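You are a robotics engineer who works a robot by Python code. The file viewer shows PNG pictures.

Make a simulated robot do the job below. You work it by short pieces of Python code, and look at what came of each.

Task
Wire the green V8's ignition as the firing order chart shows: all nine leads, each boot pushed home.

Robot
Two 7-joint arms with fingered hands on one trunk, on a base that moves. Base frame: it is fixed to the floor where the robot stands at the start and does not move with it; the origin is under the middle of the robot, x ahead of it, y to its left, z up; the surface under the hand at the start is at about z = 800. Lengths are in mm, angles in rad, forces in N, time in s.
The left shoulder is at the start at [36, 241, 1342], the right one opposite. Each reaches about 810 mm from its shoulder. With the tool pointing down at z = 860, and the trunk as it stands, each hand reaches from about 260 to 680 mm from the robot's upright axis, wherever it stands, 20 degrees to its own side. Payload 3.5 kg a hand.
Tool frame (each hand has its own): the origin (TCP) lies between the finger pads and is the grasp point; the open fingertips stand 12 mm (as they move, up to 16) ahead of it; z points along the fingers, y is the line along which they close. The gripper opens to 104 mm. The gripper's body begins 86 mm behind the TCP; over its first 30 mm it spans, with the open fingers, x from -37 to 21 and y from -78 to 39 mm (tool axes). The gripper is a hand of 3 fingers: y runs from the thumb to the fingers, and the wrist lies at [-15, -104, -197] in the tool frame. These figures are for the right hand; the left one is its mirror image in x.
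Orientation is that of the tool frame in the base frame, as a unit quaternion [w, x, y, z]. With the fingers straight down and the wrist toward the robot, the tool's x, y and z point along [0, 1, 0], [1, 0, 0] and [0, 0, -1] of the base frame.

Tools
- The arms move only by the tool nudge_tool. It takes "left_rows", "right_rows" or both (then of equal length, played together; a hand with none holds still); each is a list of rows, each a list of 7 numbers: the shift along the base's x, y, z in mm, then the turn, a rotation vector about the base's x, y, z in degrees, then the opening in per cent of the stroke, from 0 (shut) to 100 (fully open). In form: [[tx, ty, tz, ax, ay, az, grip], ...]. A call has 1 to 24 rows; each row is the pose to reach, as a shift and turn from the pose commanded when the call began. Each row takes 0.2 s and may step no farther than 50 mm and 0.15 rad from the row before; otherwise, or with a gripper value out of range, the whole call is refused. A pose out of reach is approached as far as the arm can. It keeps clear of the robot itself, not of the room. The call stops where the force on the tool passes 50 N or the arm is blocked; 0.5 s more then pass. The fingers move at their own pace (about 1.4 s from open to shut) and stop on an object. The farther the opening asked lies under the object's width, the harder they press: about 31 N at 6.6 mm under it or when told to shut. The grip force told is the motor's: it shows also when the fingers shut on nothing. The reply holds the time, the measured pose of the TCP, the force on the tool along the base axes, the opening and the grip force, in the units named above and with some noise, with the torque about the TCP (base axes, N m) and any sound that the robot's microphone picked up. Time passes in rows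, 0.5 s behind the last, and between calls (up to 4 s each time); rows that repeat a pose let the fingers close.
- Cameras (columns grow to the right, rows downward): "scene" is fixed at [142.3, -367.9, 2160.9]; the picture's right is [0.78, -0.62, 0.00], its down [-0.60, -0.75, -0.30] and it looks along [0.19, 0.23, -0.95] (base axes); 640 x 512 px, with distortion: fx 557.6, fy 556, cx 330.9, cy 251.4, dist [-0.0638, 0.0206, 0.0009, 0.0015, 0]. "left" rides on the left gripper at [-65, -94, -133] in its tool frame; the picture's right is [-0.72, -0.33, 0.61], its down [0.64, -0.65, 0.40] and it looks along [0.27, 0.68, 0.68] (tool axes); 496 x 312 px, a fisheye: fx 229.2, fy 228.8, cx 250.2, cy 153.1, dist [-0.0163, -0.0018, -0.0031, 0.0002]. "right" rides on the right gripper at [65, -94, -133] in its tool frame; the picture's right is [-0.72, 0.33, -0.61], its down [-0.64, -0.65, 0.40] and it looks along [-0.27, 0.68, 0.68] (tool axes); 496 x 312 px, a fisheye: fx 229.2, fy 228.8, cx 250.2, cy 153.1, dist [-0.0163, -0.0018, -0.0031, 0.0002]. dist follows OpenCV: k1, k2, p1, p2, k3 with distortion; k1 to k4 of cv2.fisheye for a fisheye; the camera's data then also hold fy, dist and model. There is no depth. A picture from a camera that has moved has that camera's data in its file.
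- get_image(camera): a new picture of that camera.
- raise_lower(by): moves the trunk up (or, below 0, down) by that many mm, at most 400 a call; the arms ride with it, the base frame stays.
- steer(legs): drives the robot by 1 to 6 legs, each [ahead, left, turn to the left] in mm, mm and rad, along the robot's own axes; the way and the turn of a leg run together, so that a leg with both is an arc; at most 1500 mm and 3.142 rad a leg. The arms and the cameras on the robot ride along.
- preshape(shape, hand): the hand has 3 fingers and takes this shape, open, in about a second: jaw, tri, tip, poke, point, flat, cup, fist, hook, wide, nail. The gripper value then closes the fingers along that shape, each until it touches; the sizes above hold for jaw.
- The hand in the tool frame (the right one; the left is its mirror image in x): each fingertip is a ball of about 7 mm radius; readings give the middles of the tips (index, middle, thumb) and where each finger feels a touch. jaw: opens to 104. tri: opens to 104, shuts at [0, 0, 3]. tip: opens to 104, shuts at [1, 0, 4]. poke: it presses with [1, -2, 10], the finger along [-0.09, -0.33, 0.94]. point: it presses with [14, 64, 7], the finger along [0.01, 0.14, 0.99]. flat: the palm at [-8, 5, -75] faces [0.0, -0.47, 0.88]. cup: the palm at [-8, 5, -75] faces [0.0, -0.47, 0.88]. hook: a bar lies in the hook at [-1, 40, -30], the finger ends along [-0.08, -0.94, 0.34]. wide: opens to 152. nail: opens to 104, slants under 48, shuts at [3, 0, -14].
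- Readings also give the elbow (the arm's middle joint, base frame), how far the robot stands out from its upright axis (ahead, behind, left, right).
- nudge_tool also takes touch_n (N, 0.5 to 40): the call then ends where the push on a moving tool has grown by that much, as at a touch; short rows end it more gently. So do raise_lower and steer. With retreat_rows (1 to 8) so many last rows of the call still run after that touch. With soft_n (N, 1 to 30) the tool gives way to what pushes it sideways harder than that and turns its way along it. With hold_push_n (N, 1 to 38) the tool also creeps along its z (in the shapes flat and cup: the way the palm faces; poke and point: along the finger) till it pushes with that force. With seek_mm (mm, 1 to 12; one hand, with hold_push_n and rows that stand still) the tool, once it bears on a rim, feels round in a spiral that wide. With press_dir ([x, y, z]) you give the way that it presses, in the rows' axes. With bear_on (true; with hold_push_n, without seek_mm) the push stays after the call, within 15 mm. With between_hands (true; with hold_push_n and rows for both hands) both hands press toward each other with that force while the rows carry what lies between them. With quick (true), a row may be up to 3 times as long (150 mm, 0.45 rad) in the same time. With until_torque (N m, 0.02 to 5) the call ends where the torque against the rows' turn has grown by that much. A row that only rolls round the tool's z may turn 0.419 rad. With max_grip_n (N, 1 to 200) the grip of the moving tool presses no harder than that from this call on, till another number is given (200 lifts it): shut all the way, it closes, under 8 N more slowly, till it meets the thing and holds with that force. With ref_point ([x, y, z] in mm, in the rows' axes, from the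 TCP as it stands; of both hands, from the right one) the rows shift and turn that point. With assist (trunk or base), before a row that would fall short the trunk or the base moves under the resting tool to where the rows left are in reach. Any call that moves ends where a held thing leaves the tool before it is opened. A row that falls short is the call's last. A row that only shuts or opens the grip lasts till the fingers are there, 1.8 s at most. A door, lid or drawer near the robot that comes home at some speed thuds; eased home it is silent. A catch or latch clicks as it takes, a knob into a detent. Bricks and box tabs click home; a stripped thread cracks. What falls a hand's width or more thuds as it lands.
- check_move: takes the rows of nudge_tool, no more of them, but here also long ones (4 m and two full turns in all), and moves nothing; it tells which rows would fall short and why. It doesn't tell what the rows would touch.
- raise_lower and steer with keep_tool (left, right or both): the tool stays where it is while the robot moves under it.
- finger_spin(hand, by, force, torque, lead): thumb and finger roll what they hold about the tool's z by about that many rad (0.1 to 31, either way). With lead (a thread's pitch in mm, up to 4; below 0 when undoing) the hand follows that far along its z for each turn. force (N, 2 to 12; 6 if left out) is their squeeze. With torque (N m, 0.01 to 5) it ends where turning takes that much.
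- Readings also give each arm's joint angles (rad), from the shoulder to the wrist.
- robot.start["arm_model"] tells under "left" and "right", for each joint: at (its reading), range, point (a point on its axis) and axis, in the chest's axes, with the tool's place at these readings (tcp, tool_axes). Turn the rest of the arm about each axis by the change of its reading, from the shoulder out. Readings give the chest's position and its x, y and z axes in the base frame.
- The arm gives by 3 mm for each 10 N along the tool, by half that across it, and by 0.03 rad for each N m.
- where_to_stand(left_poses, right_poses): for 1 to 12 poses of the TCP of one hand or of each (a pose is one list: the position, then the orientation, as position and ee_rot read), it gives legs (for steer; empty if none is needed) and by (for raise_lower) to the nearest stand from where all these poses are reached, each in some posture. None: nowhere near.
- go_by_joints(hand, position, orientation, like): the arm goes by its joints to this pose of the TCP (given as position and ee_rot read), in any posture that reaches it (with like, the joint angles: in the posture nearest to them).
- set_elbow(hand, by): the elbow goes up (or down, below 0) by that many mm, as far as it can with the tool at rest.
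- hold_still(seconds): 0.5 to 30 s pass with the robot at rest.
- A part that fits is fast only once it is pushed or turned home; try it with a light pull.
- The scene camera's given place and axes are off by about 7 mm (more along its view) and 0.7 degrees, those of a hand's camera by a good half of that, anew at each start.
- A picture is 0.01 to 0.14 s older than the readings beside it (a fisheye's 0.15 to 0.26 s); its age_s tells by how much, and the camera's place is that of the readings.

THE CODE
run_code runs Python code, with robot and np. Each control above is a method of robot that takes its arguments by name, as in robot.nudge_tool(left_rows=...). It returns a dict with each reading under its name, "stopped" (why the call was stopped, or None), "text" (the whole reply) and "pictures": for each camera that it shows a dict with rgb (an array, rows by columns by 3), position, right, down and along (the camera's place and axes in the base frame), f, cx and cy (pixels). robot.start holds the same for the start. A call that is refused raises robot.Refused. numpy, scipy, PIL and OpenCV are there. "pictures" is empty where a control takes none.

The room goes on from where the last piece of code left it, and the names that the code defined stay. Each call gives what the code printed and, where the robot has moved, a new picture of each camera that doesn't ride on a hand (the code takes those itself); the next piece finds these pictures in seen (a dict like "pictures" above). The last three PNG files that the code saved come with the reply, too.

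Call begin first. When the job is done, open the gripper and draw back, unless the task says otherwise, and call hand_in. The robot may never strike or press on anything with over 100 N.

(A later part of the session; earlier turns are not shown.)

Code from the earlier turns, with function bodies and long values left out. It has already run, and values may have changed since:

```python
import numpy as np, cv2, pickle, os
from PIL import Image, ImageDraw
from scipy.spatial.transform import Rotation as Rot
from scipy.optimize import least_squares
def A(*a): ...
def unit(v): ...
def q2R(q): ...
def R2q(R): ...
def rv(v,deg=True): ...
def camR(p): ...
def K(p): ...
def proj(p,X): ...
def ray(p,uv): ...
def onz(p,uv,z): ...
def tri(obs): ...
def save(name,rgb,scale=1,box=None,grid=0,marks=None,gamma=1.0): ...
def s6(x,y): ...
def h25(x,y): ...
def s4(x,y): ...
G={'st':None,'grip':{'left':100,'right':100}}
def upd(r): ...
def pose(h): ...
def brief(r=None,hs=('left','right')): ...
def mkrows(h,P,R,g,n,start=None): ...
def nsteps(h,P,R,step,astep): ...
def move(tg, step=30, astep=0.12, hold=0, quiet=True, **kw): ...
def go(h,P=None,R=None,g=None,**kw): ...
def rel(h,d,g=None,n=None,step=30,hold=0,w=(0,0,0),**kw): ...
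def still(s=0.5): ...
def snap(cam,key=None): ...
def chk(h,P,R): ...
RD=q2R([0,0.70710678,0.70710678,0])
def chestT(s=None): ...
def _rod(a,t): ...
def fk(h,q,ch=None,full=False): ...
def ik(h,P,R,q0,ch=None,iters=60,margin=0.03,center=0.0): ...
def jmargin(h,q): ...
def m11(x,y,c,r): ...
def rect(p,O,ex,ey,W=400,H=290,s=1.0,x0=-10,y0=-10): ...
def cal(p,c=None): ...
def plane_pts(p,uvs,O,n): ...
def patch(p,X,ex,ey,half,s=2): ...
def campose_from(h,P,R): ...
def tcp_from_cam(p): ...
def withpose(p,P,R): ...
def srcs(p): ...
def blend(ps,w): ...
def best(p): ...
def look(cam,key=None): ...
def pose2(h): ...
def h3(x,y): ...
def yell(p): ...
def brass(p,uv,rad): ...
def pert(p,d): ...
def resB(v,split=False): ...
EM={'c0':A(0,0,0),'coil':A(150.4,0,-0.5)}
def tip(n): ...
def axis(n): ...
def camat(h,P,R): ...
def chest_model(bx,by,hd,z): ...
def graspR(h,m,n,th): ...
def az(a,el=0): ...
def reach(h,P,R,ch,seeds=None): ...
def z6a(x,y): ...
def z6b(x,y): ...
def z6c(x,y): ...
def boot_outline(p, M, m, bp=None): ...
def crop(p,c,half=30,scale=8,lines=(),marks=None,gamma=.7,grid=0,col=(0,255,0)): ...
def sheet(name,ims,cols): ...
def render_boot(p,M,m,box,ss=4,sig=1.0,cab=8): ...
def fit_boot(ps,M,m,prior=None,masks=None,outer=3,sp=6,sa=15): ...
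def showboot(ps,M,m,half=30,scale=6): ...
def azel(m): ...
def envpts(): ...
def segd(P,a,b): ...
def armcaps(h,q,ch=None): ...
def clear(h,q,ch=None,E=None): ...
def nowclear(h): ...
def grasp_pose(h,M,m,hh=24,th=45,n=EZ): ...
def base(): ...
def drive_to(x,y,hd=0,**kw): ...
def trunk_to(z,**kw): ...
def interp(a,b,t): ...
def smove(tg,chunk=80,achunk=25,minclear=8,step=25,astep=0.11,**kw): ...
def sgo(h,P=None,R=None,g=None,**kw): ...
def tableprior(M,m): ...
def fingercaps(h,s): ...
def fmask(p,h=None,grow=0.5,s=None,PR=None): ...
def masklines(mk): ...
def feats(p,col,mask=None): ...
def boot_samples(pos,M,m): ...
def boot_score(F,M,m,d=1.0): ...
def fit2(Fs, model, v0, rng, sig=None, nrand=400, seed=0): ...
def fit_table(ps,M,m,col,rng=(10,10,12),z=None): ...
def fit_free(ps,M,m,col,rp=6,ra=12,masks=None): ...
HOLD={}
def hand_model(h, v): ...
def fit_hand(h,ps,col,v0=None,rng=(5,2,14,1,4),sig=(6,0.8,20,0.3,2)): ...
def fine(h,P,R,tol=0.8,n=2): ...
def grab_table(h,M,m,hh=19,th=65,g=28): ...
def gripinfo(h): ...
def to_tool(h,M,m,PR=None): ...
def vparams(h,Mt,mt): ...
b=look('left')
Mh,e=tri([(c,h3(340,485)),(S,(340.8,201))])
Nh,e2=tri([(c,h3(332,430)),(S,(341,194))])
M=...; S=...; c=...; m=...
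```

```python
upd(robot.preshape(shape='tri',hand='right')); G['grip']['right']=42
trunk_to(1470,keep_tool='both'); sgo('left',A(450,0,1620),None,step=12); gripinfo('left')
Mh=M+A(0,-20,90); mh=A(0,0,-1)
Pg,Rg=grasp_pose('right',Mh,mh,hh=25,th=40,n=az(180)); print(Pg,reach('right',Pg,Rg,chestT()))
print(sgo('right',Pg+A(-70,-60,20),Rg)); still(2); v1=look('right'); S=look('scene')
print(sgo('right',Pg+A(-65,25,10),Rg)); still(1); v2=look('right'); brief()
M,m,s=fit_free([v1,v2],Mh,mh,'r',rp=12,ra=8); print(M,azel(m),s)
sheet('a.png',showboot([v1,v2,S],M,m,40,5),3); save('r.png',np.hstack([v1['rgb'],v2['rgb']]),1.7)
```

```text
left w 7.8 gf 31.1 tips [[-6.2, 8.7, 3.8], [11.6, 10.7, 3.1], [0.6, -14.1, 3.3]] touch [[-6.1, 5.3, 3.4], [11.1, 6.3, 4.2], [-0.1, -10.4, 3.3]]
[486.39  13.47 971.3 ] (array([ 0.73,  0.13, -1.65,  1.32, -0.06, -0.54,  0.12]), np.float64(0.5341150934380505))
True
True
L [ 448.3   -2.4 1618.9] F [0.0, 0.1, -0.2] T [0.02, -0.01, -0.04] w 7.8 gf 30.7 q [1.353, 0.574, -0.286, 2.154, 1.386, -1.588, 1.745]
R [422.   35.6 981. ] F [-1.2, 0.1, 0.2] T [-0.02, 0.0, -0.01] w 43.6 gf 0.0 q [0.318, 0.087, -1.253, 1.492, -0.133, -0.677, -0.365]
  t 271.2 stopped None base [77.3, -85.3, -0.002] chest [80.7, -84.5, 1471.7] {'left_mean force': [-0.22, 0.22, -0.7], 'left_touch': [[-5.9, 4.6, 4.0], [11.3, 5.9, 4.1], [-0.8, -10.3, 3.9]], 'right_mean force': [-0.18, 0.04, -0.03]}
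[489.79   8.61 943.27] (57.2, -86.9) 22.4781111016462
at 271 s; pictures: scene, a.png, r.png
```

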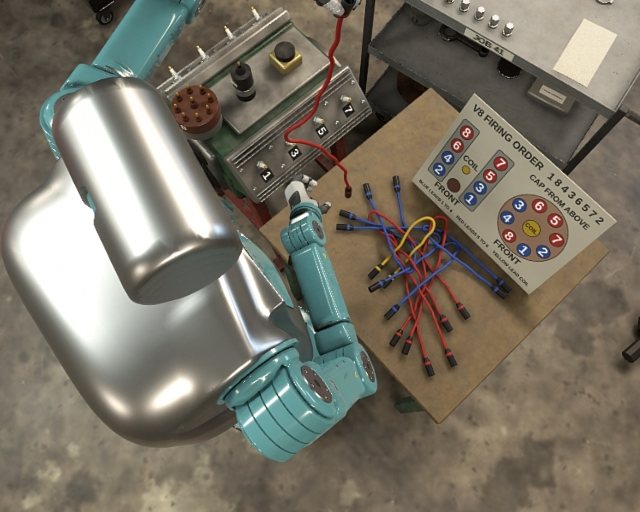

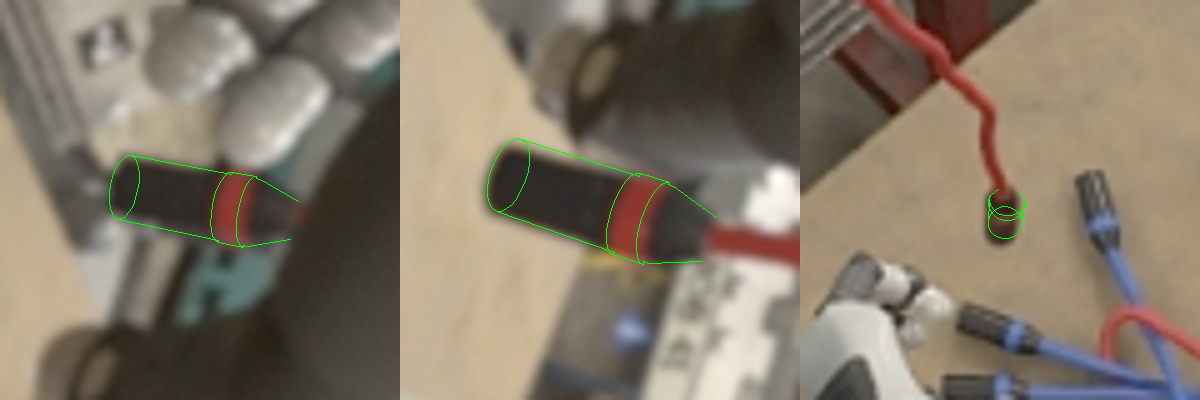

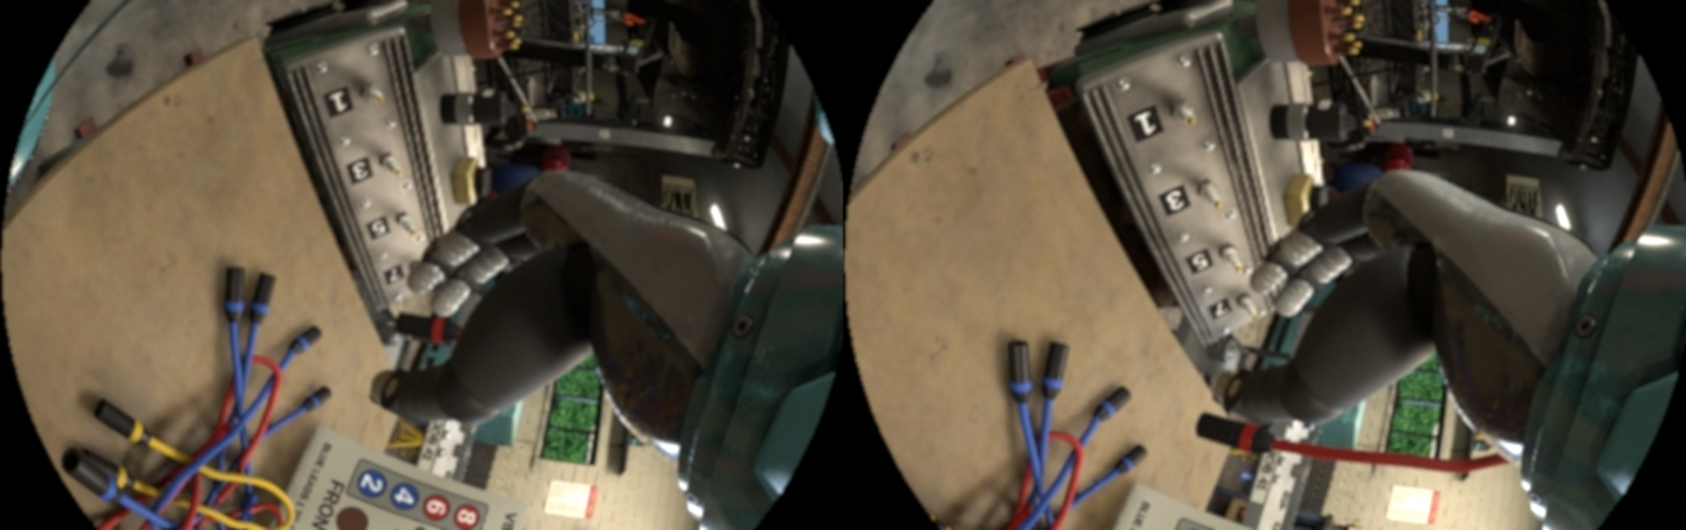

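```python
Mh,mh=M.copy(),m.copy()
Pg,Rg=grasp_pose('right',Mh,mh,hh=25,th=40,n=az(180))
go('right',Pg+A(-35,0,0),Rg,g=36); fine('right',Pg+A(-30,0,0),Rg); rel('right',Pg-pose2('right')[0],n=3,hold=1); fine('right',Pg,Rg)
v3=look('right'); print(pose2('right')[0]-Pg); gripinfo('right')
rel('right',(0,0,0),g=20,hold=1); rel('right',(0,0,0),g=0,hold=3); gripinfo('right'); gripinfo('left')
v4=look('right')
sheet('a.png',showboot([v3,v4],Mh,mh,40,7),2)
```

```text
[0.3  0.02 0.14]
right w 37.8 gf 0.2 tips [[8.1, 25.6, 3.9], [-8.8, 26.0, 3.1], [-0.2, -25.7, 3.8]] touch None
STOPPED: stopped in row 4 (right hand): the held thing left the tool; the commanded pose is now the measured one
right w 0.0 gf 31.1 tips [[8.7, 0.9, 2.7], [-9.6, -0.1, 0.7], [-0.3, 1.1, -0.1]] touch None
left w 8.0 gf 30.6 tips [[-6.6, 9.9, 3.4], [10.2, 10.6, 3.5], [0.7, -12.9, 1.9]] touch [[-7.1, 5.8, 4.0], [11.0, 6.4, 3.7], [0.1, -9.3, 2.4]]
at 279 s; pictures: scene, a.png
```

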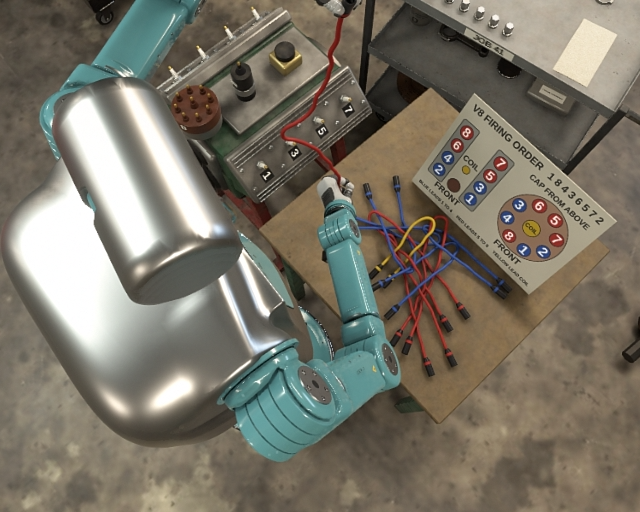

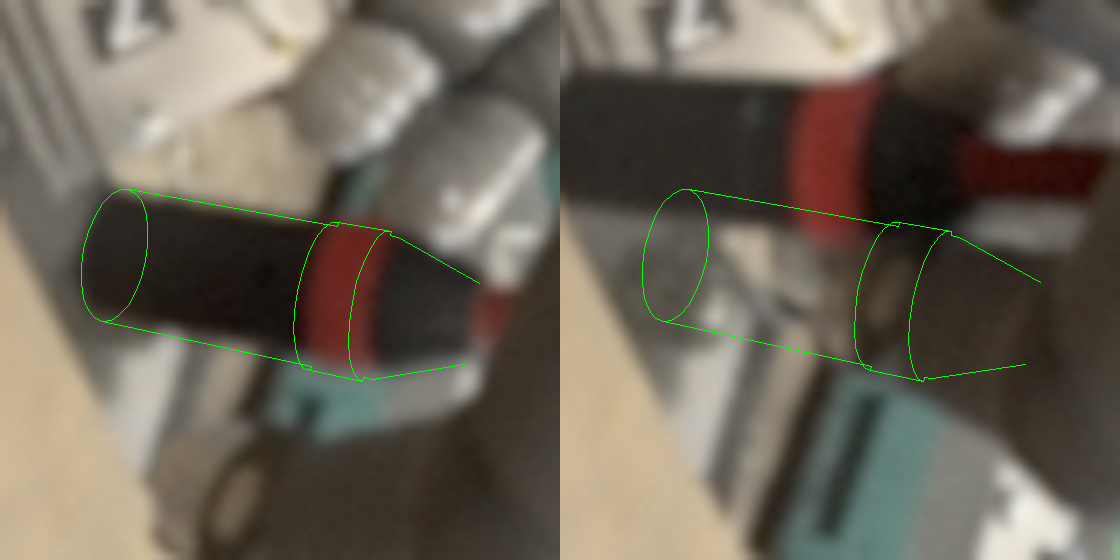

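```python
rel('right',(0,0,0),g=40,hold=1); still(1.5)
v5=look('right'); S=look('scene'); M,m,s=fit_free([v5],Mh,mh,'r',rp=1.5,ra=4); print(M,azel(m),s)
def squeeze(h,forces=(3,8,15,31)):
    for f in forces:
        r=rel(h,(0,0,0),g=0,hold=1,max_grip_n=f if f<31 else 200); print(f,end=' '); gripinfo(h)
        if r['stopped']: return False
    return True
Pg,Rg=grasp_pose('right',Mh,mh,hh=22,th=40,n=az(180))
fine('right',Pg,Rg); ims=[]
squeeze('right',(3,)); v=look('right'); ims+=showboot([v5,v],Mh,mh,40,6)
sheet('a.png',ims,2)
```

```text
[492.28   6.16 942.83] (323.3, -84.1) 26.630039396482125
3 right w 5.2 gf 3.3 tips [[8.4, 10.7, 5.6], [-8.6, 8.1, 4.2], [-1.3, -14.0, 2.3]] touch [[6.8, 5.9, 4.2], [-5.2, 4.5, 1.3], [1.8, -9.0, 3.2]]
at 285 s; pictures: scene, a.png
```

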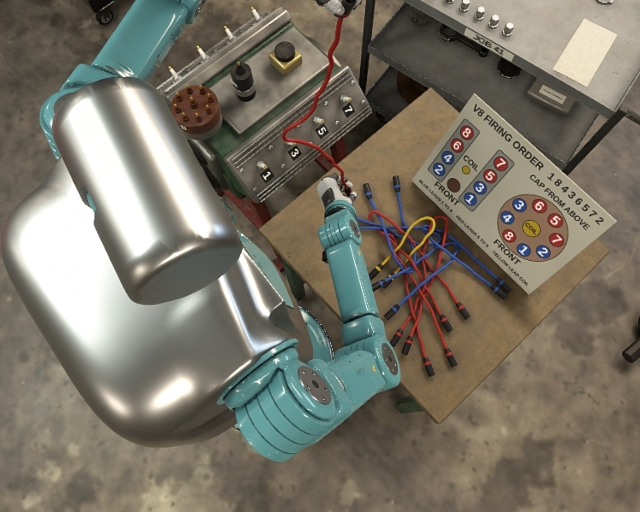

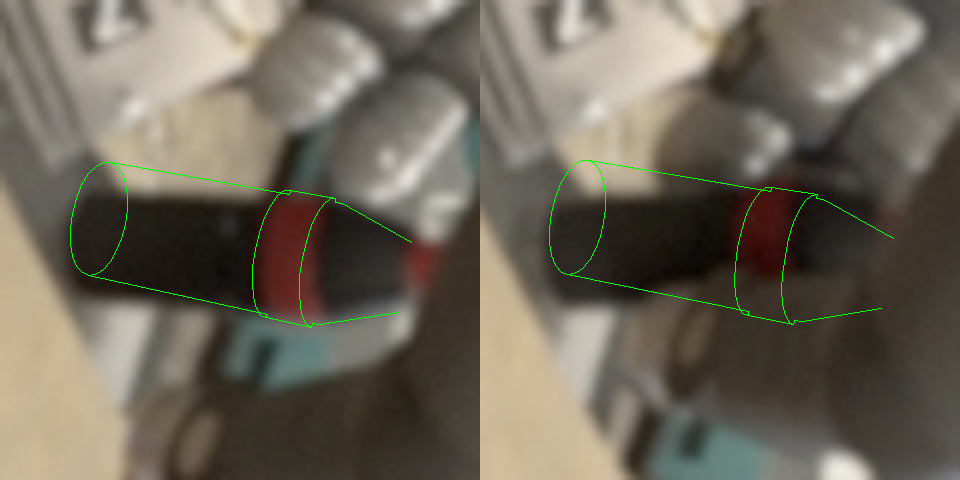

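```python
ims=[]
for f in (8,14,20):
    ok=squeeze('right',(f,)); still(1); gripinfo('right'); v=look('right'); ims+=showboot([v],Mh,mh,40,6)
    if not ok: break
sheet('a.png',ims,3); gripinfo('left')
```

```text
8 right w 5.0 gf 7.9 tips [[8.4, 10.7, 5.6], [-9.2, 6.4, 3.5], [0.0, -12.9, 3.2]] touch [[7.2, 7.6, 5.6], [-5.3, 3.5, 1.7], [2.4, -7.8, 3.1]]
right w 5.3 gf 8.4 tips [[8.4, 10.7, 5.6], [-9.2, 6.4, 3.5], [0.0, -12.9, 3.2]] touch [[7.0, 8.2, 4.7], [-5.3, 3.6, 1.2], [1.9, -8.0, 2.4]]
14 right w 5.5 gf 13.9 tips [[8.4, 10.7, 5.6], [-8.1, 6.5, 3.4], [-0.6, -11.9, 1.8]] touch [[7.6, 7.1, 4.4], [-3.9, 3.7, 0.7], [1.3, -7.1, 1.8]]
right w 4.5 gf 14.0 tips [[10.5, 11.6, 5.6], [-9.5, 4.3, 2.1], [-0.3, -10.9, 2.4]] touch [[8.2, 7.2, 4.8], [-4.4, 4.4, -1.0], [2.7, -6.3, 2.1]]
20 right w 2.0 gf 20.6 tips [[11.1, 11.6, 4.9], [-9.3, 2.6, 1.9], [0.4, -8.6, 1.8]] touch [[8.2, 9.0, 5.3], [-3.9, 4.9, -2.5], [1.9, -4.7, 1.6]]
right w 1.6 gf 20.2 tips [[10.2, 13.3, 4.7], [-9.6, -1.5, 0.2], [-1.3, -8.2, 2.3]] touch [[8.2, 9.3, 4.8], [-4.6, 2.8, -3.9], [1.9, -3.7, 1.6]]
left w 7.9 gf 31.4 tips [[-5.3, 8.7, 4.3], [11.2, 11.3, 2.7], [-0.1, -14.0, 2.3]] touch [[-4.9, 5.8, 4.3], [11.1, 7.2, 5.0], [-0.2, -9.4, 2.0]]
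at 292 s; pictures: scene, a.png
```

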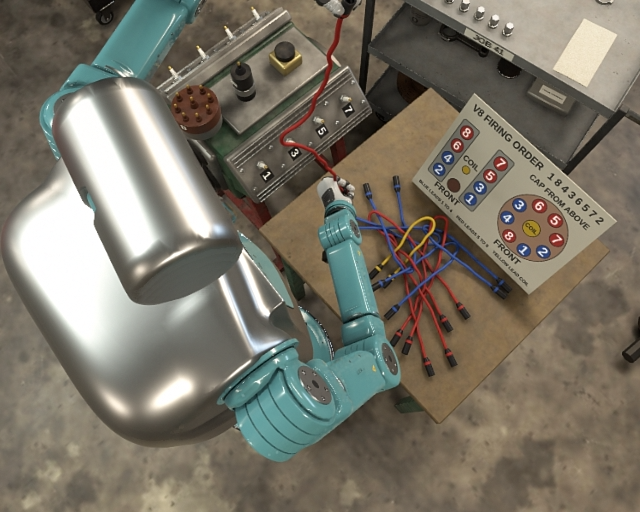

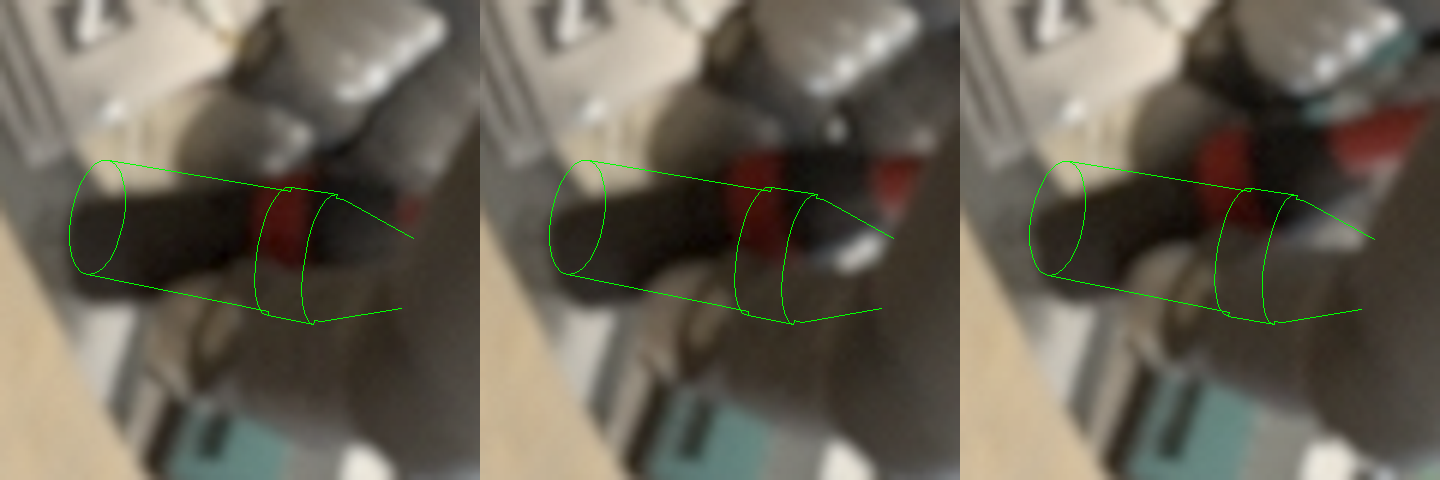

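```python
rel('right',(0,0,0),g=40,hold=1,max_grip_n=200); rel('right',(-65,0,10))
upd(robot.preshape(shape='tip',hand='right')); G['grip']['right']=36
def air_look(h,Mh,col,n,th=45,hh=24,mh=A(0,0,-1),rp=12,ra=14,show=True):
    Pg,Rg=grasp_pose(h,Mh,mh,hh=hh,th=th,n=n); y=Rg[:,1]; nn=unit(n-mh*(mh@n))
    go(h,Pg+nn*65-y*55-mh*30,Rg,g=36); still(.5); v1=look(h)
    go(h,Pg+nn*60+y*30-mh*10,Rg); still(.5); v2=look(h)
    M,m,s=fit_free([v1,v2],Mh,mh,col,rp=rp,ra=ra); print('boot',M,azel(m),'score %.1f'%s)
    if show: sheet('a.png',showboot([v1,v2],M,m,40,5),2)
    return M,m,(v1,v2)
Mh,mh,vs=air_look('right',Mh,'r',az(180)); gripinfo('left')
```

```text
boot [489.18   2.55 943.88] (351.9, -81.0) score 25.8
left w 7.4 gf 30.9 tips [[-5.3, 8.7, 4.3], [11.8, 10.7, 2.9], [0.6, -14.7, 1.6]] touch [[-4.6, 5.6, 4.3], [12.5, 7.0, 3.9], [1.1, -9.2, 1.9]]
at 301 s; pictures: scene, a.png
```

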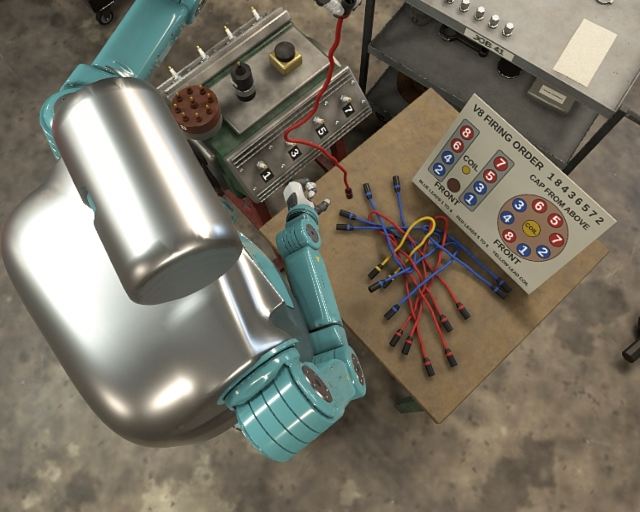

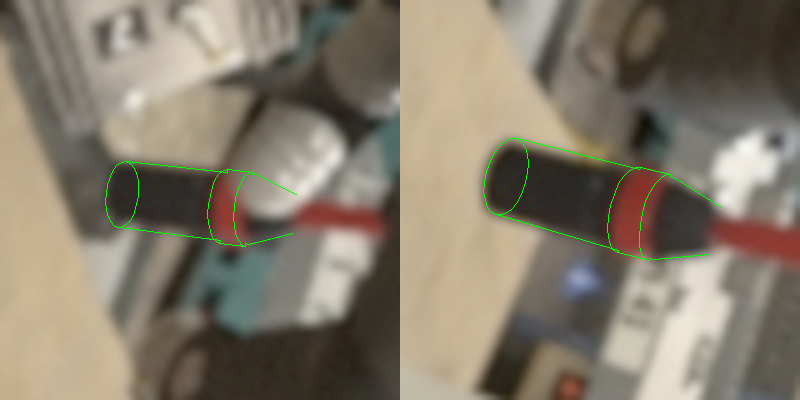

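```python
def air_grab(h,Mh,mh,col,n,th=45,hh=26):
    Pg,Rg=grasp_pose(h,Mh,mh,hh=hh,th=th,n=n); nn=unit(n-mh*(mh@n))
    go(h,Pg+nn*35,Rg,g=32); fine(h,Pg+nn*30,Rg); rel(h,Pg-pose2(h)[0],n=3,hold=1); fine(h,Pg,Rg,tol=0.6)
    ok=squeeze(h,(4,31)); still(.5); v=look(h)
    M,m,vv=fit_hand(h,[v],col,v0=(hh,0,th,0,0),rng=(4,2,12,1,5),sig=(6,1,12,.5,3))
    return M,m,v
M,m,v=air_grab('right',Mh,mh,'r',az(180))
sheet('a.png',showboot([v],M,m,40,7)+[crop(v,proj(v,M-m*22)[0],40,7)],2)
```

```text
4 right w 13.5 gf 3.8 tips [[0.8, 13.2, 4.1], [-9.4, -3.0, -53.5], [0.3, -14.1, 3.1]] touch [[1.3, 7.7, 3.8], None, [0.1, -8.5, 2.3]]
31 right w 9.3 gf 31.3 tips [[1.1, 11.5, 4.7], [-8.3, -2.3, -56.2], [-0.1, -12.7, 3.0]] touch [[0.5, 8.9, 3.2], None, [0.8, -8.4, 3.5]]
right in hand: hh,off,theta,y,yaw [24.52 -0.36 39.72 -0.05  0.31] score 13.1 touch [[-1.0, 9.2, 3.7], None, [0.1, -6.7, 4.3]]
at 308 s; pictures: scene, a.png
```

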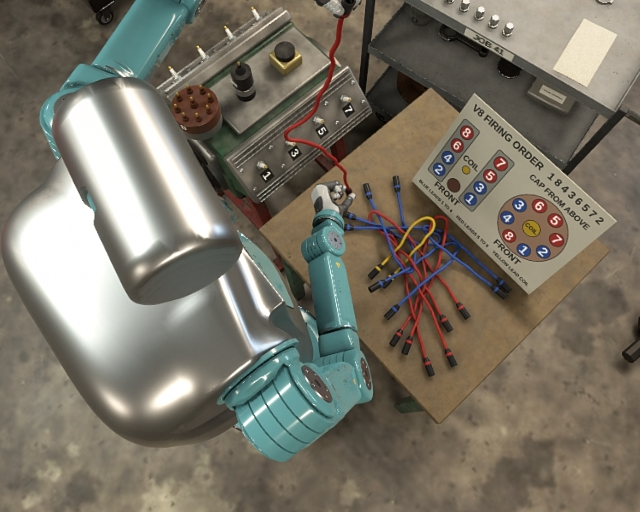

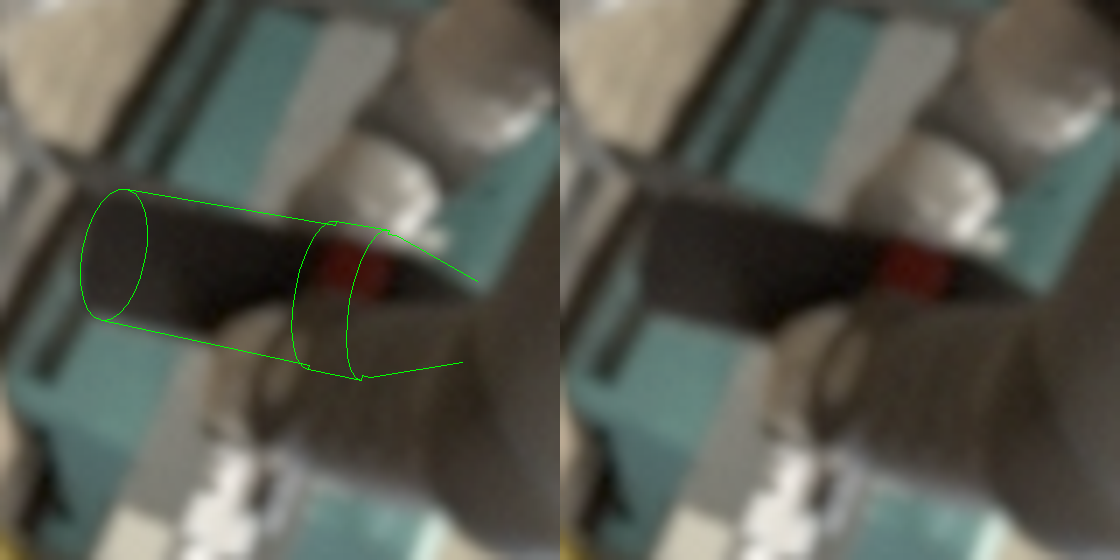

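```python
sgo('right',A(480,0,1080),None,step=15); gripinfo('right')
drive_to(-20,-85); drive_to(-20,500); brief(); gripinfo('right'); gripinfo('left')
v=look('right'); M,m,vv=fit_hand('right',[v],'r',v0=HOLD['right'],rng=(3,2,12,1,5),sig=(6,1,12,.5,3))
save('r.png',v['rgb'],2.5)
```

```text
right w 9.0 gf 30.8 tips [[1.1, 11.5, 4.7], [-8.8, -2.7, -57.9], [1.4, -12.4, 3.2]] touch [[1.0, 8.3, 4.2], None, [0.8, -7.5, 3.1]]
L [ 347.1  598.9 1618.7] F [1.2, -0.3, -0.6] T [-0.02, 0.01, 0.01] w 7.8 gf 31.8 q [1.353, 0.574, -0.286, 2.154, 1.386, -1.588, 1.745]
R [ 376.8  601.3 1079.7] F [0.5, 0.0, -0.2] T [0.0, -0.02, 0.01] w 9.0 gf 31.5 q [0.415, 0.213, -1.223, 1.765, -0.188, -0.796, -0.433]
  t 319.3 stopped None base [-25.8, 513.3, 0.008] chest [-20.0, 512.5, 1472.5] {'left_mean force': [-0.11, 0.07, -0.36], 'left_touch': [[-6.3, 5.0, 3.7], [10.4, 7.3, 3.9], [-0.6, -9.3, 2.8]], 'right_mean force': [0.12, -0.23, -0.42], 'right_touch': [[1.2, 8.9, 4.0], None, [0.3, -6.9, 2.9]]}
right w 9.0 gf 31.5 tips [[1.1, 11.5, 4.7], [-8.8, -2.7, -57.9], [-0.1, -11.9, 2.7]] touch [[1.2, 8.9, 4.0], None, [0.3, -6.9, 2.9]]
left w 7.8 gf 31.8 tips [[-7.1, 9.7, 3.9], [9.7, 11.0, 3.2], [-0.2, -13.3, 3.1]] touch [[-6.3, 5.0, 3.7], [10.4, 7.3, 3.9], [-0.6, -9.3, 2.8]]
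right in hand: hh,off,theta,y,yaw [25.17 -0.29 40.37 -0.04  0.66] score 14.2 touch [[1.2, 8.9, 4.0], None, [0.3, -6.9, 2.9]]
at 319 s; pictures: scene, r.png
```

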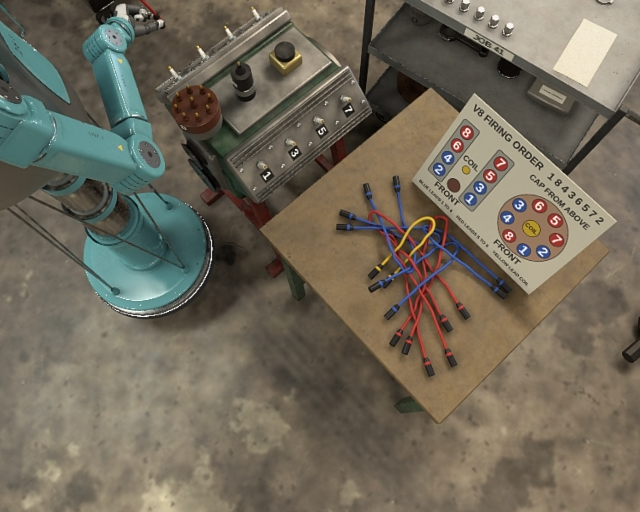

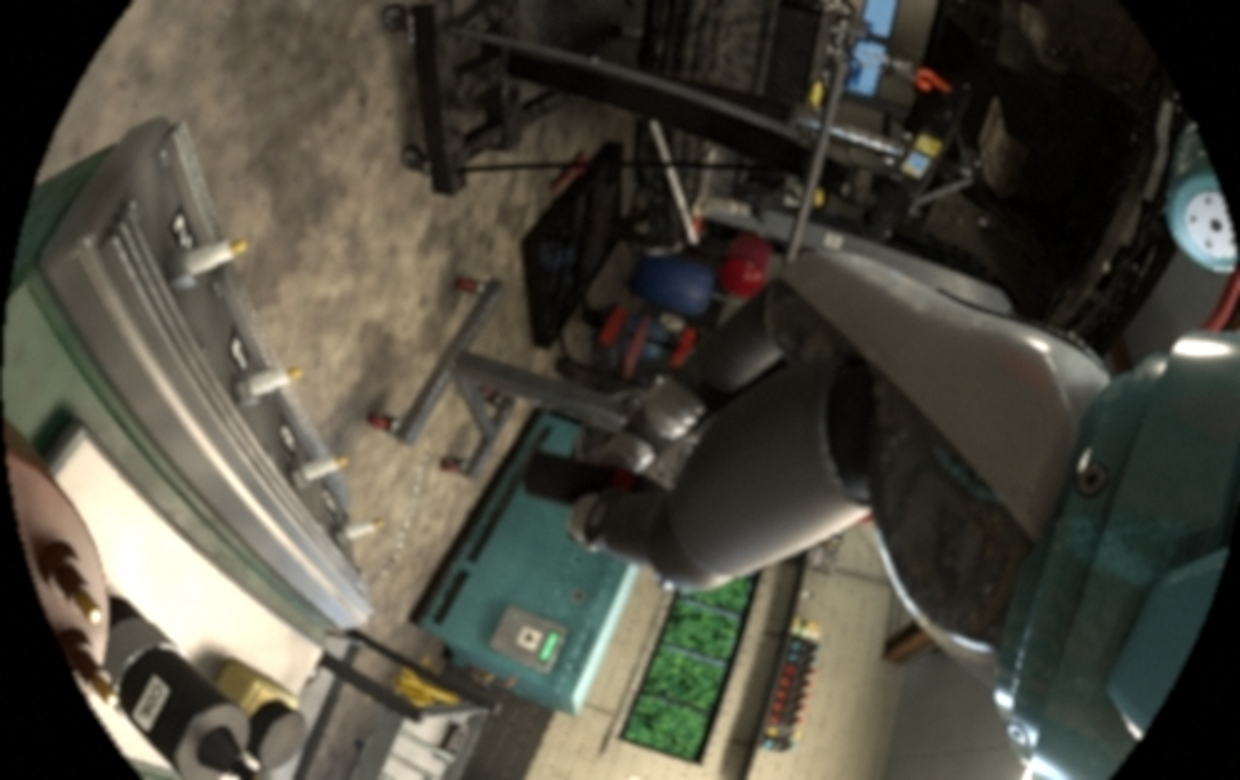

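```python
lib10=r'''
DONE=set()
DEPTH=19.0
def ins_pose(h,name,n,gap,v=None,off=A(0,0,0)):
    # mouth 'gap' mm out along the axis from the terminal's centroid
    Mt,mt=hand_model(h,HOLD[h] if v is None else v); ax=axis(name)
    nt=unit(A(0,0,-1)+mt*mt[2]); nn=unit(n-ax*(ax@n))
    R=np.array([-ax,nn,np.cross(-ax,nn)]).T@np.array([mt,nt,np.cross(mt,nt)])
    return tip(name)+off+ax*gap-R@Mt,R
def obst(skip):
    P=[];r=[];L=[]
    for k in EM:
        if k==skip: continue
        t,ax=tip(k),axis(k)
        if k in DONE:
            for s in np.arange(0,60,3): P.append(t+ax*(s-DEPTH)); r.append(8.3 if s<34 else max(3.8,8-(s-34)*.35)); L.append(k)
        else:
            for s in np.arange(-2,22,3): P.append(t-ax*s); r.append(3.2 if s<5 else (4 if k[0]=='c' else 5.5)); L.append(k)
    return np.array(P),np.array(r),L
def fclear(h,P,R,skip,opening=0):
    sx=1 if h=='right' else -1
    s={h+'_shape':'tip',h+'_fingertips':[[0,13+opening,4],[-9*sx,-3,-55],[0,-14-opening,3]]}
    C=fingercaps(h,s); th=A(s[h+'_fingertips'][2]); C.append((th+A(-3,-4,6),th+A(3,-4,6),4.2))
    O,r,L=obst(skip); bst=(99,None)
    for a,b,rr in C:
        d=segd(O,P+R@a,P+R@b)-rr-r; i=d.argmin()
        if d[i]<bst[0]: bst=(round(float(d[i]),1),L[i])
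    return bst
def locate(p,names_=None,show=None,st=4.0):
    mk=fmask(p,grow=2); H,W=mk.shape; d=np.zeros(6); ob={}
    base_=A(p['st']['robot x, y, heading'][:2]+[0])
    def X(n,d):
        x=tip(n); c=p['position']; return c+rv(d[3:])@(x-c)+d[:3]
    for it in range(3):
        ob={}
        for n in (names_ or EM):
            if n in DONE: continue
            x=X(n,d); uv=proj(p,x)[0]; dist=np.linalg.norm(x-p['position'])
            if not(8<uv[0]<W-8 and 8<uv[1]<H-8) or np.hypot(uv[0]-250,uv[1]-153)>240 or mk[int(uv[1]),int(uv[0])] or dist>430: continue
            oth=[np.linalg.norm(proj(p,X(k,d))[0]-uv) for k in EM if k!=n]
            if min(oth)<229*11/dist: continue
            b=brass(p,uv,229*7.5/dist+1)
            if b and np.linalg.norm(b[0]-uv)<229*(7,3.5,2)[it]/dist+0.5: ob[n]=b[0]
        if not ob: break
        f=lambda d:np.r_[np.concatenate([proj(p,X(n,d))[0]-u for n,u in ob.items()])/0.35,d[:2]/st,d[2]/1.0,d[3:]/0.15]
        d=least_squares(f,d,loss='soft_l1').x
    rs={n:(proj(p,X(n,d))[0]-u).round(1).tolist() for n,u in ob.items()}
    return (lambda n:X(n,d)),ob,rs
'''
open('lib10.py','w').write(lib10); exec(lib10)
for a_ in range(120,250,10):
    P,R=ins_pose('right','c6',az(a_),-DEPTH); r=reach('right',P,R,chestT())
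    print(a_,fclear('right',P,R,'c6'),fclear('right',P,R,'c6',4),None if r is None else (round(r[1],2),clear('right',r[0])))
```

```text
120 (6.1, 'c0') (2.7, 'c0') (np.float64(0.57), {'upper': 276, 'fore': 139, 'wrist': 78, 'cam': 101, 'palm': 52})
130 (3.5, 'c0') (0.6, 'c0') (np.float64(0.68), {'upper': 293, 'fore': 136, 'wrist': 76, 'cam': 93, 'palm': 50})
140 (2.0, 'c0') (-0.1, 'c0') (np.float64(0.77), {'upper': 312, 'fore': 134, 'wrist': 74, 'cam': 88, 'palm': 48})
150 (2.4, 'c0') (1.6, 'c0') (np.float64(0.82), {'upper': 331, 'fore': 134, 'wrist': 73, 'cam': 86, 'palm': 46})
160 (5.1, 'c0') (4.0, 'c5') (np.float64(0.8), {'upper': 350, 'fore': 132, 'wrist': 73, 'cam': 84, 'palm': 45})
170 (5.5, 'c5') (3.2, 'c5') (np.float64(0.8), {'upper': 366, 'fore': 132, 'wrist': 72, 'cam': 81, 'palm': 44})
180 (2.7, 'c5') (0.6, 'c5') (np.float64(0.82), {'upper': 380, 'fore': 134, 'wrist': 73, 'cam': 82, 'palm': 43})
190 (1.0, 'c5') (-1.4, 'c5') (np.float64(0.83), {'upper': 392, 'fore': 134, 'wrist': 73, 'cam': 86, 'palm': 42})
200 (0.9, 'c5') (-1.1, 'c5') (np.float64(0.64), {'upper': 402, 'fore': 136, 'wrist': 74, 'cam': 87, 'palm': 41})
210 (2.0, 'c5') (1.1, 'c5') (np.float64(0.5), {'upper': 405, 'fore': 140, 'wrist': 76, 'cam': 91, 'palm': 38})
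220 (4.2, 'c5') (2.1, 'c3') (np.float64(0.49), {'upper': 401, 'fore': 144, 'wrist': 78, 'cam': 98, 'palm': 36})
230 (6.5, 'c3') (3.7, 'c3') (np.float64(0.54), {'upper': 390, 'fore': 146, 'wrist': 80, 'cam': 104, 'palm': 35})
240 (8.7, 'c3') (5.5, 'c3') (np.float64(0.6), {'upper': 374, 'fore': 150, 'wrist': 82, 'cam': 108, 'palm': 35})
at 319 s; pictures: none, as the robot has not moved
```

```python
NL=az(165)
P,R=ins_pose('right','c6',NL,70)
smove({'right':(P,R),'left':(A(400,600,1560),None)},step=15)
P,R=ins_pose('right','c6',NL,35); go('right',P,R,step=12); still(.5)
v=look('right'); M,m,vv=fit_hand('right',[v],'r',v0=HOLD['right'],rng=(3,2,10,1,4),sig=(6,1,12,.5,3))
Xc,ob,rs=locate(v); print(Xc('c6')-tip('c6'),rs); print('mouth-tip',M-Xc('c6'),azel(m))
c=proj(v,M)[0]
Image.fromarray(crop(v,c+A(-25,0),(90,70),7,boot_outline(v,M,m),marks=[(*u,n) for n,u in ob.items()])).save('a.png')
```

```text
right in hand: hh,off,theta,y,yaw [24.87 -0.44 38.2  -0.06  1.19] score 19.6 touch [[-0.3, 8.9, 4.5], None, [0.4, -7.0, 3.3]]
[1.94 0.03 0.99] {'c0': [-0.2, 0.1], 'coil': [-1.2, -0.1], 'c6': [-0.4, -0.1], 'c3': [-0.1, 0.1], 'c4': [0.1, 0.1], 'c8': [-0.2, -0.0], 'c1': [-1.3, -1.1], 'c2': [1.9, 0.3], 'c7': [1.6, 0.1], 'c5': [0.7, -0.1], 'p2': [0.3, 0.1]}
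mouth-tip [ 0.17  1.12 34.08] (357.6, -88.2)
at 324 s; pictures: scene, a.png
```

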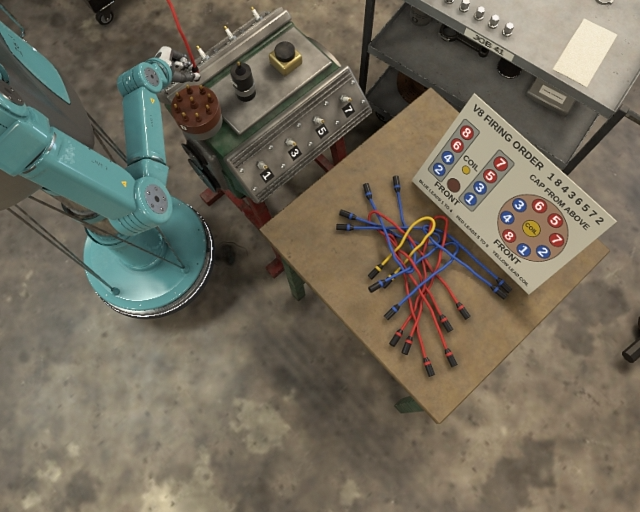

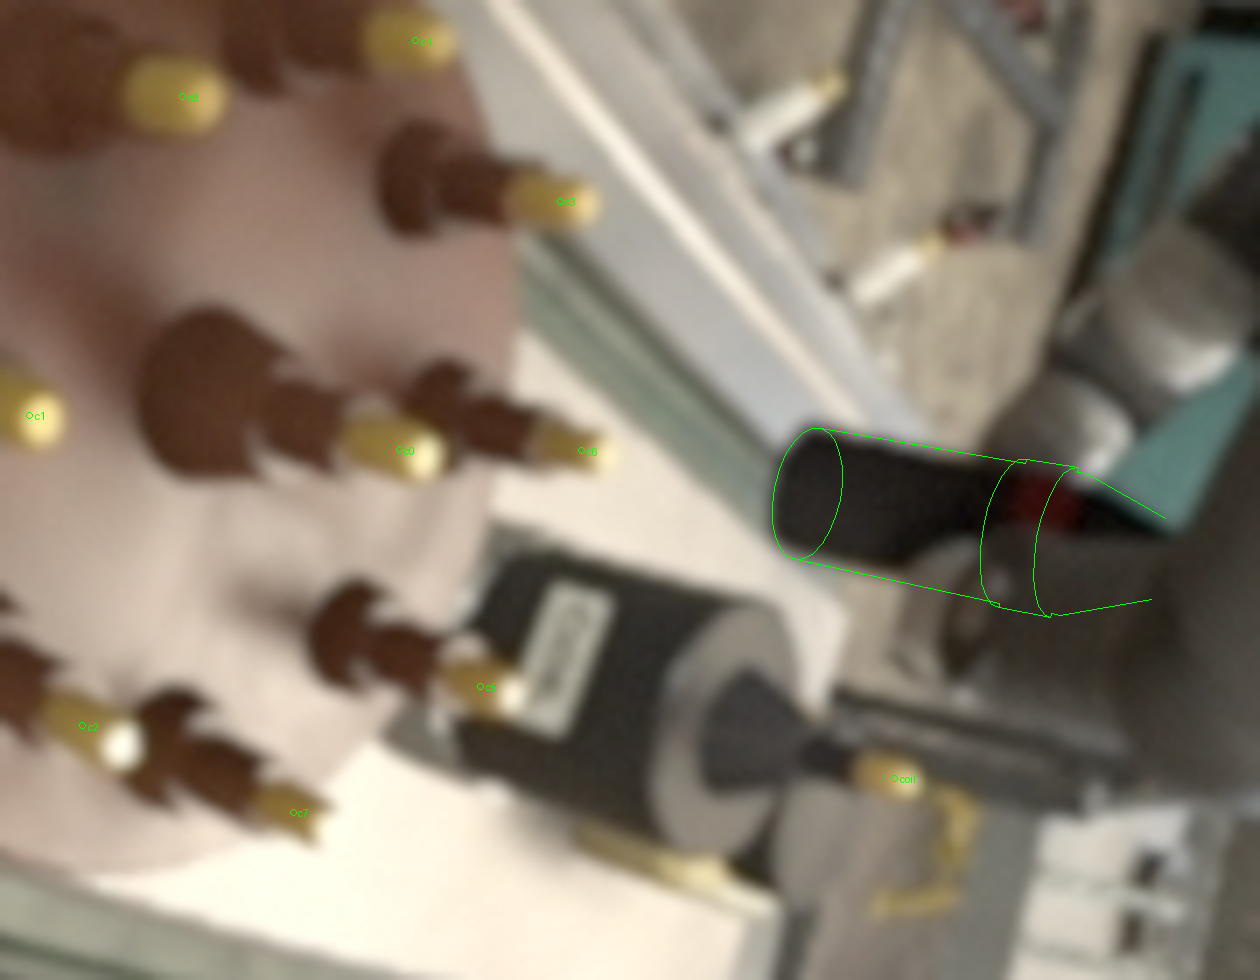

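```python
def align(h,name,col,n,gap,rot=True,show=True,move_=True):
    v=look(h); M,m,vv=fit_hand(h,[v],col,v0=HOLD[h],rng=(3,2,10,1,4),sig=(6,1,12,.5,3))
    Xc,ob,rs=locate(v); ax=axis(name); off=Xc(name)-tip(name); e=M-Xc(name)
    print('engine off',off,'n',len(ob),'target res',rs.get(name),'| lateral',e-ax*(e@ax),'gap %.1f'%(e@ax),'tilt %.1f'%np.degrees(np.arccos(-m@ax)))
    P,R=ins_pose(h,name,n,gap,off=off)
    w=np.degrees(Rot.from_matrix(R@v['R'].T).as_rotvec())
    if not rot: w=w*0; P=v['P']+Xc(name)+ax*gap-M
    im=crop(v,(proj(v,M)[0]+proj(v,tip(name))[0])/2,(55,40),7,boot_outline(v,M,m),marks=[(*u,k) for k,u in ob.items()]+[(*proj(v,Xc(name))[0],'')])
    if move_: rel(h,P-v['P'],w=w,step=8,hold=1)
    return im
def feel(h,name,dist,stepmm=3,touch=4):
    ax=axis(name); p0=pose2(h)[0]; done=0
    while done<dist-1e-6:
        d=min(stepmm,dist-done); r=rel(h,-ax*d,n=1,hold=2,touch_n=touch); done+=d
        F=A(r.get(h+'_mean force',r[h+'_contact_force'])); print('cmd %.0f went %.1f Fax %.1f Flat'%(done,(p0-pose2(h)[0])@ax,F@ax),F-ax*(F@ax),r.get('heard',''),r[h+'_grip_width'])
        if r['stopped']: break
im1=align('right','c6','r',NL,11); im2=align('right','c6','r',NL,10,rot=False)
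feel('right','c6',30)
v=look('right'); M,m,vv=fit_hand('right',[v],'r',v0=HOLD['right'],rng=(3,2,10,1,4),sig=(6,1,12,.5,3))
sheet('a.png',[im2,crop(v,proj(v,M)[0],(55,40),7,boot_outline(v,M,m))],2)
```

```text
right in hand: hh,off,theta,y,yaw [24.99 -0.47 37.75 -0.07  1.56] score 19.6 touch [[-0.3, 8.9, 4.5], None, [0.4, -7.0, 3.3]]
engine off [1.97 0.02 1.  ] n 11 target res [-0.5, -0.1] | lateral [0.41 1.21 0.  ] gap 34.0 tilt 2.4
right in hand: hh,off,theta,y,yaw [24.89 -0.41 37.7  -0.04  1.72] score 19.8 touch [[-0.2, 8.3, 3.4], None, [-0.2, -7.1, 2.5]]
engine off [ 1.66 -1.28 -2.73] n 11 target res [-1.0, -0.1] | lateral [ 1.57 -0.36  0.  ] gap 14.4 tilt 0.4
cmd 3 went 2.2 Fax 0.5 Flat [0.21 0.15 0.  ]  9.0
cmd 6 went 5.0 Fax 0.4 Flat [0.73 0.01 0.  ]  8.7
cmd 9 went 8.2 Fax 0.0 Flat [0.54 0.45 0.  ]  8.7
STOPPED: stopped in row 3 (right hand): the force on the tool changed by as much as was asked; the commanded pose now lies on the row's line, as far along as the tool got
cmd 12 went 8.9 Fax 4.5 Flat [ 0.66 -0.7   0.  ]  8.7
right in hand: hh,off,theta,y,yaw [24.8  -0.45 37.39 -0.08  1.34] score 18.2 touch [[0.0, 9.3, 4.3], None, [-0.2, -7.0, 2.8]]
at 330 s; pictures: scene, a.png
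```

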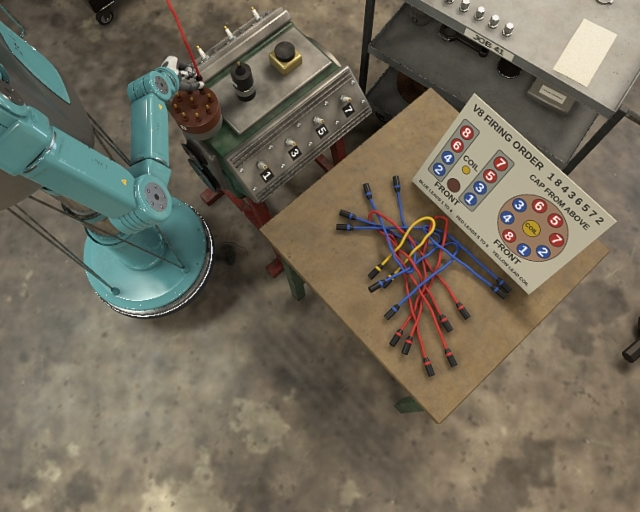

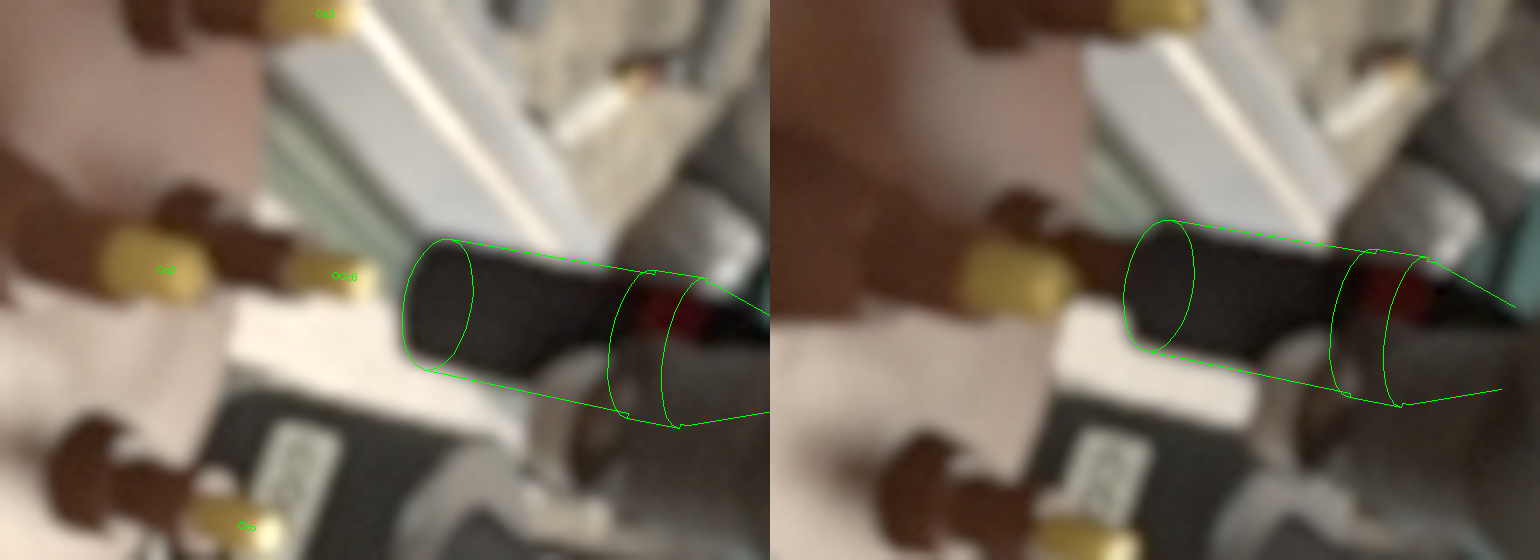

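```python
def depth_now(h,name,col):
    still(.5); v=look(h); M,m,vv=fit_hand(h,[v],col,v0=HOLD[h],rng=(4,2,10,1,4),sig=(6,1,12,.5,3))
    Xc,ob,rs=locate(v,[k for k in EM if k!=name]); ax=axis(name); e=M-Xc(name)
    print('engine off',Xc(name)-tip(name),'n',len(ob),'| lateral',e-ax*(e@ax),'gap %.1f'%(e@ax),'tilt %.1f'%np.degrees(np.arccos(-m@ax)),'F',G['st'].get(h+'_mean force'))
    return crop(v,proj(v,M)[0],(55,40),7,boot_outline(v,M,m),marks=[(*u,k) for k,u in ob.items()]+[(*proj(v,Xc(name)-ax*s)[0],'') for s in (0,10,20)])
im1=depth_now('right','c6','r')
feel('right','c6',6,stepmm=1,touch=6)
im2=depth_now('right','c6','r')
sheet('a.png',[im1,im2],2)
```

```text
right in hand: hh,off,theta,y,yaw [24.86 -0.29 35.87 -0.01  1.19] score 18.3 touch [[-0.6, 8.8, 4.7], None, [-0.3, -6.6, 3.4]]
engine off [ 0.92 -0.67  0.52] n 10 | lateral [ 1.78 -0.18  0.  ] gap -3.0 tilt 2.1 F [0.56, 0.32, 1.05]
cmd 1 went -0.1 Fax 2.5 Flat [ 0.22 -0.16  0.  ]  8.6
cmd 2 went 0.0 Fax 5.4 Flat [ 0.34 -0.96  0.  ]  8.6
cmd 3 went 0.0 Fax 5.5 Flat [ 0.48 -0.14  0.  ]  8.6
cmd 4 went 0.0 Fax 6.2 Flat [ 0.33 -0.68  0.  ]  8.6
cmd 5 went 1.9 Fax 8.7 Flat [-0.51 -0.71  0.  ]  8.6
cmd 6 went 1.8 Fax 10.8 Flat [-0.73 -1.31  0.  ]  8.7
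right in hand: hh,off,theta,y,yaw [24.77 -0.28 34.51 -0.02  1.45] score 18.2 touch [[-0.7, 8.6, 3.2], None, [0.2, -7.3, 2.2]]
engine off [ 0.55 -0.97 -0.54] n 10 | lateral [2.58 0.33 0.  ] gap -3.6 tilt 3.8 F [-0.49, -1.61, 11.98]
at 337 s; pictures: scene, a.png
```

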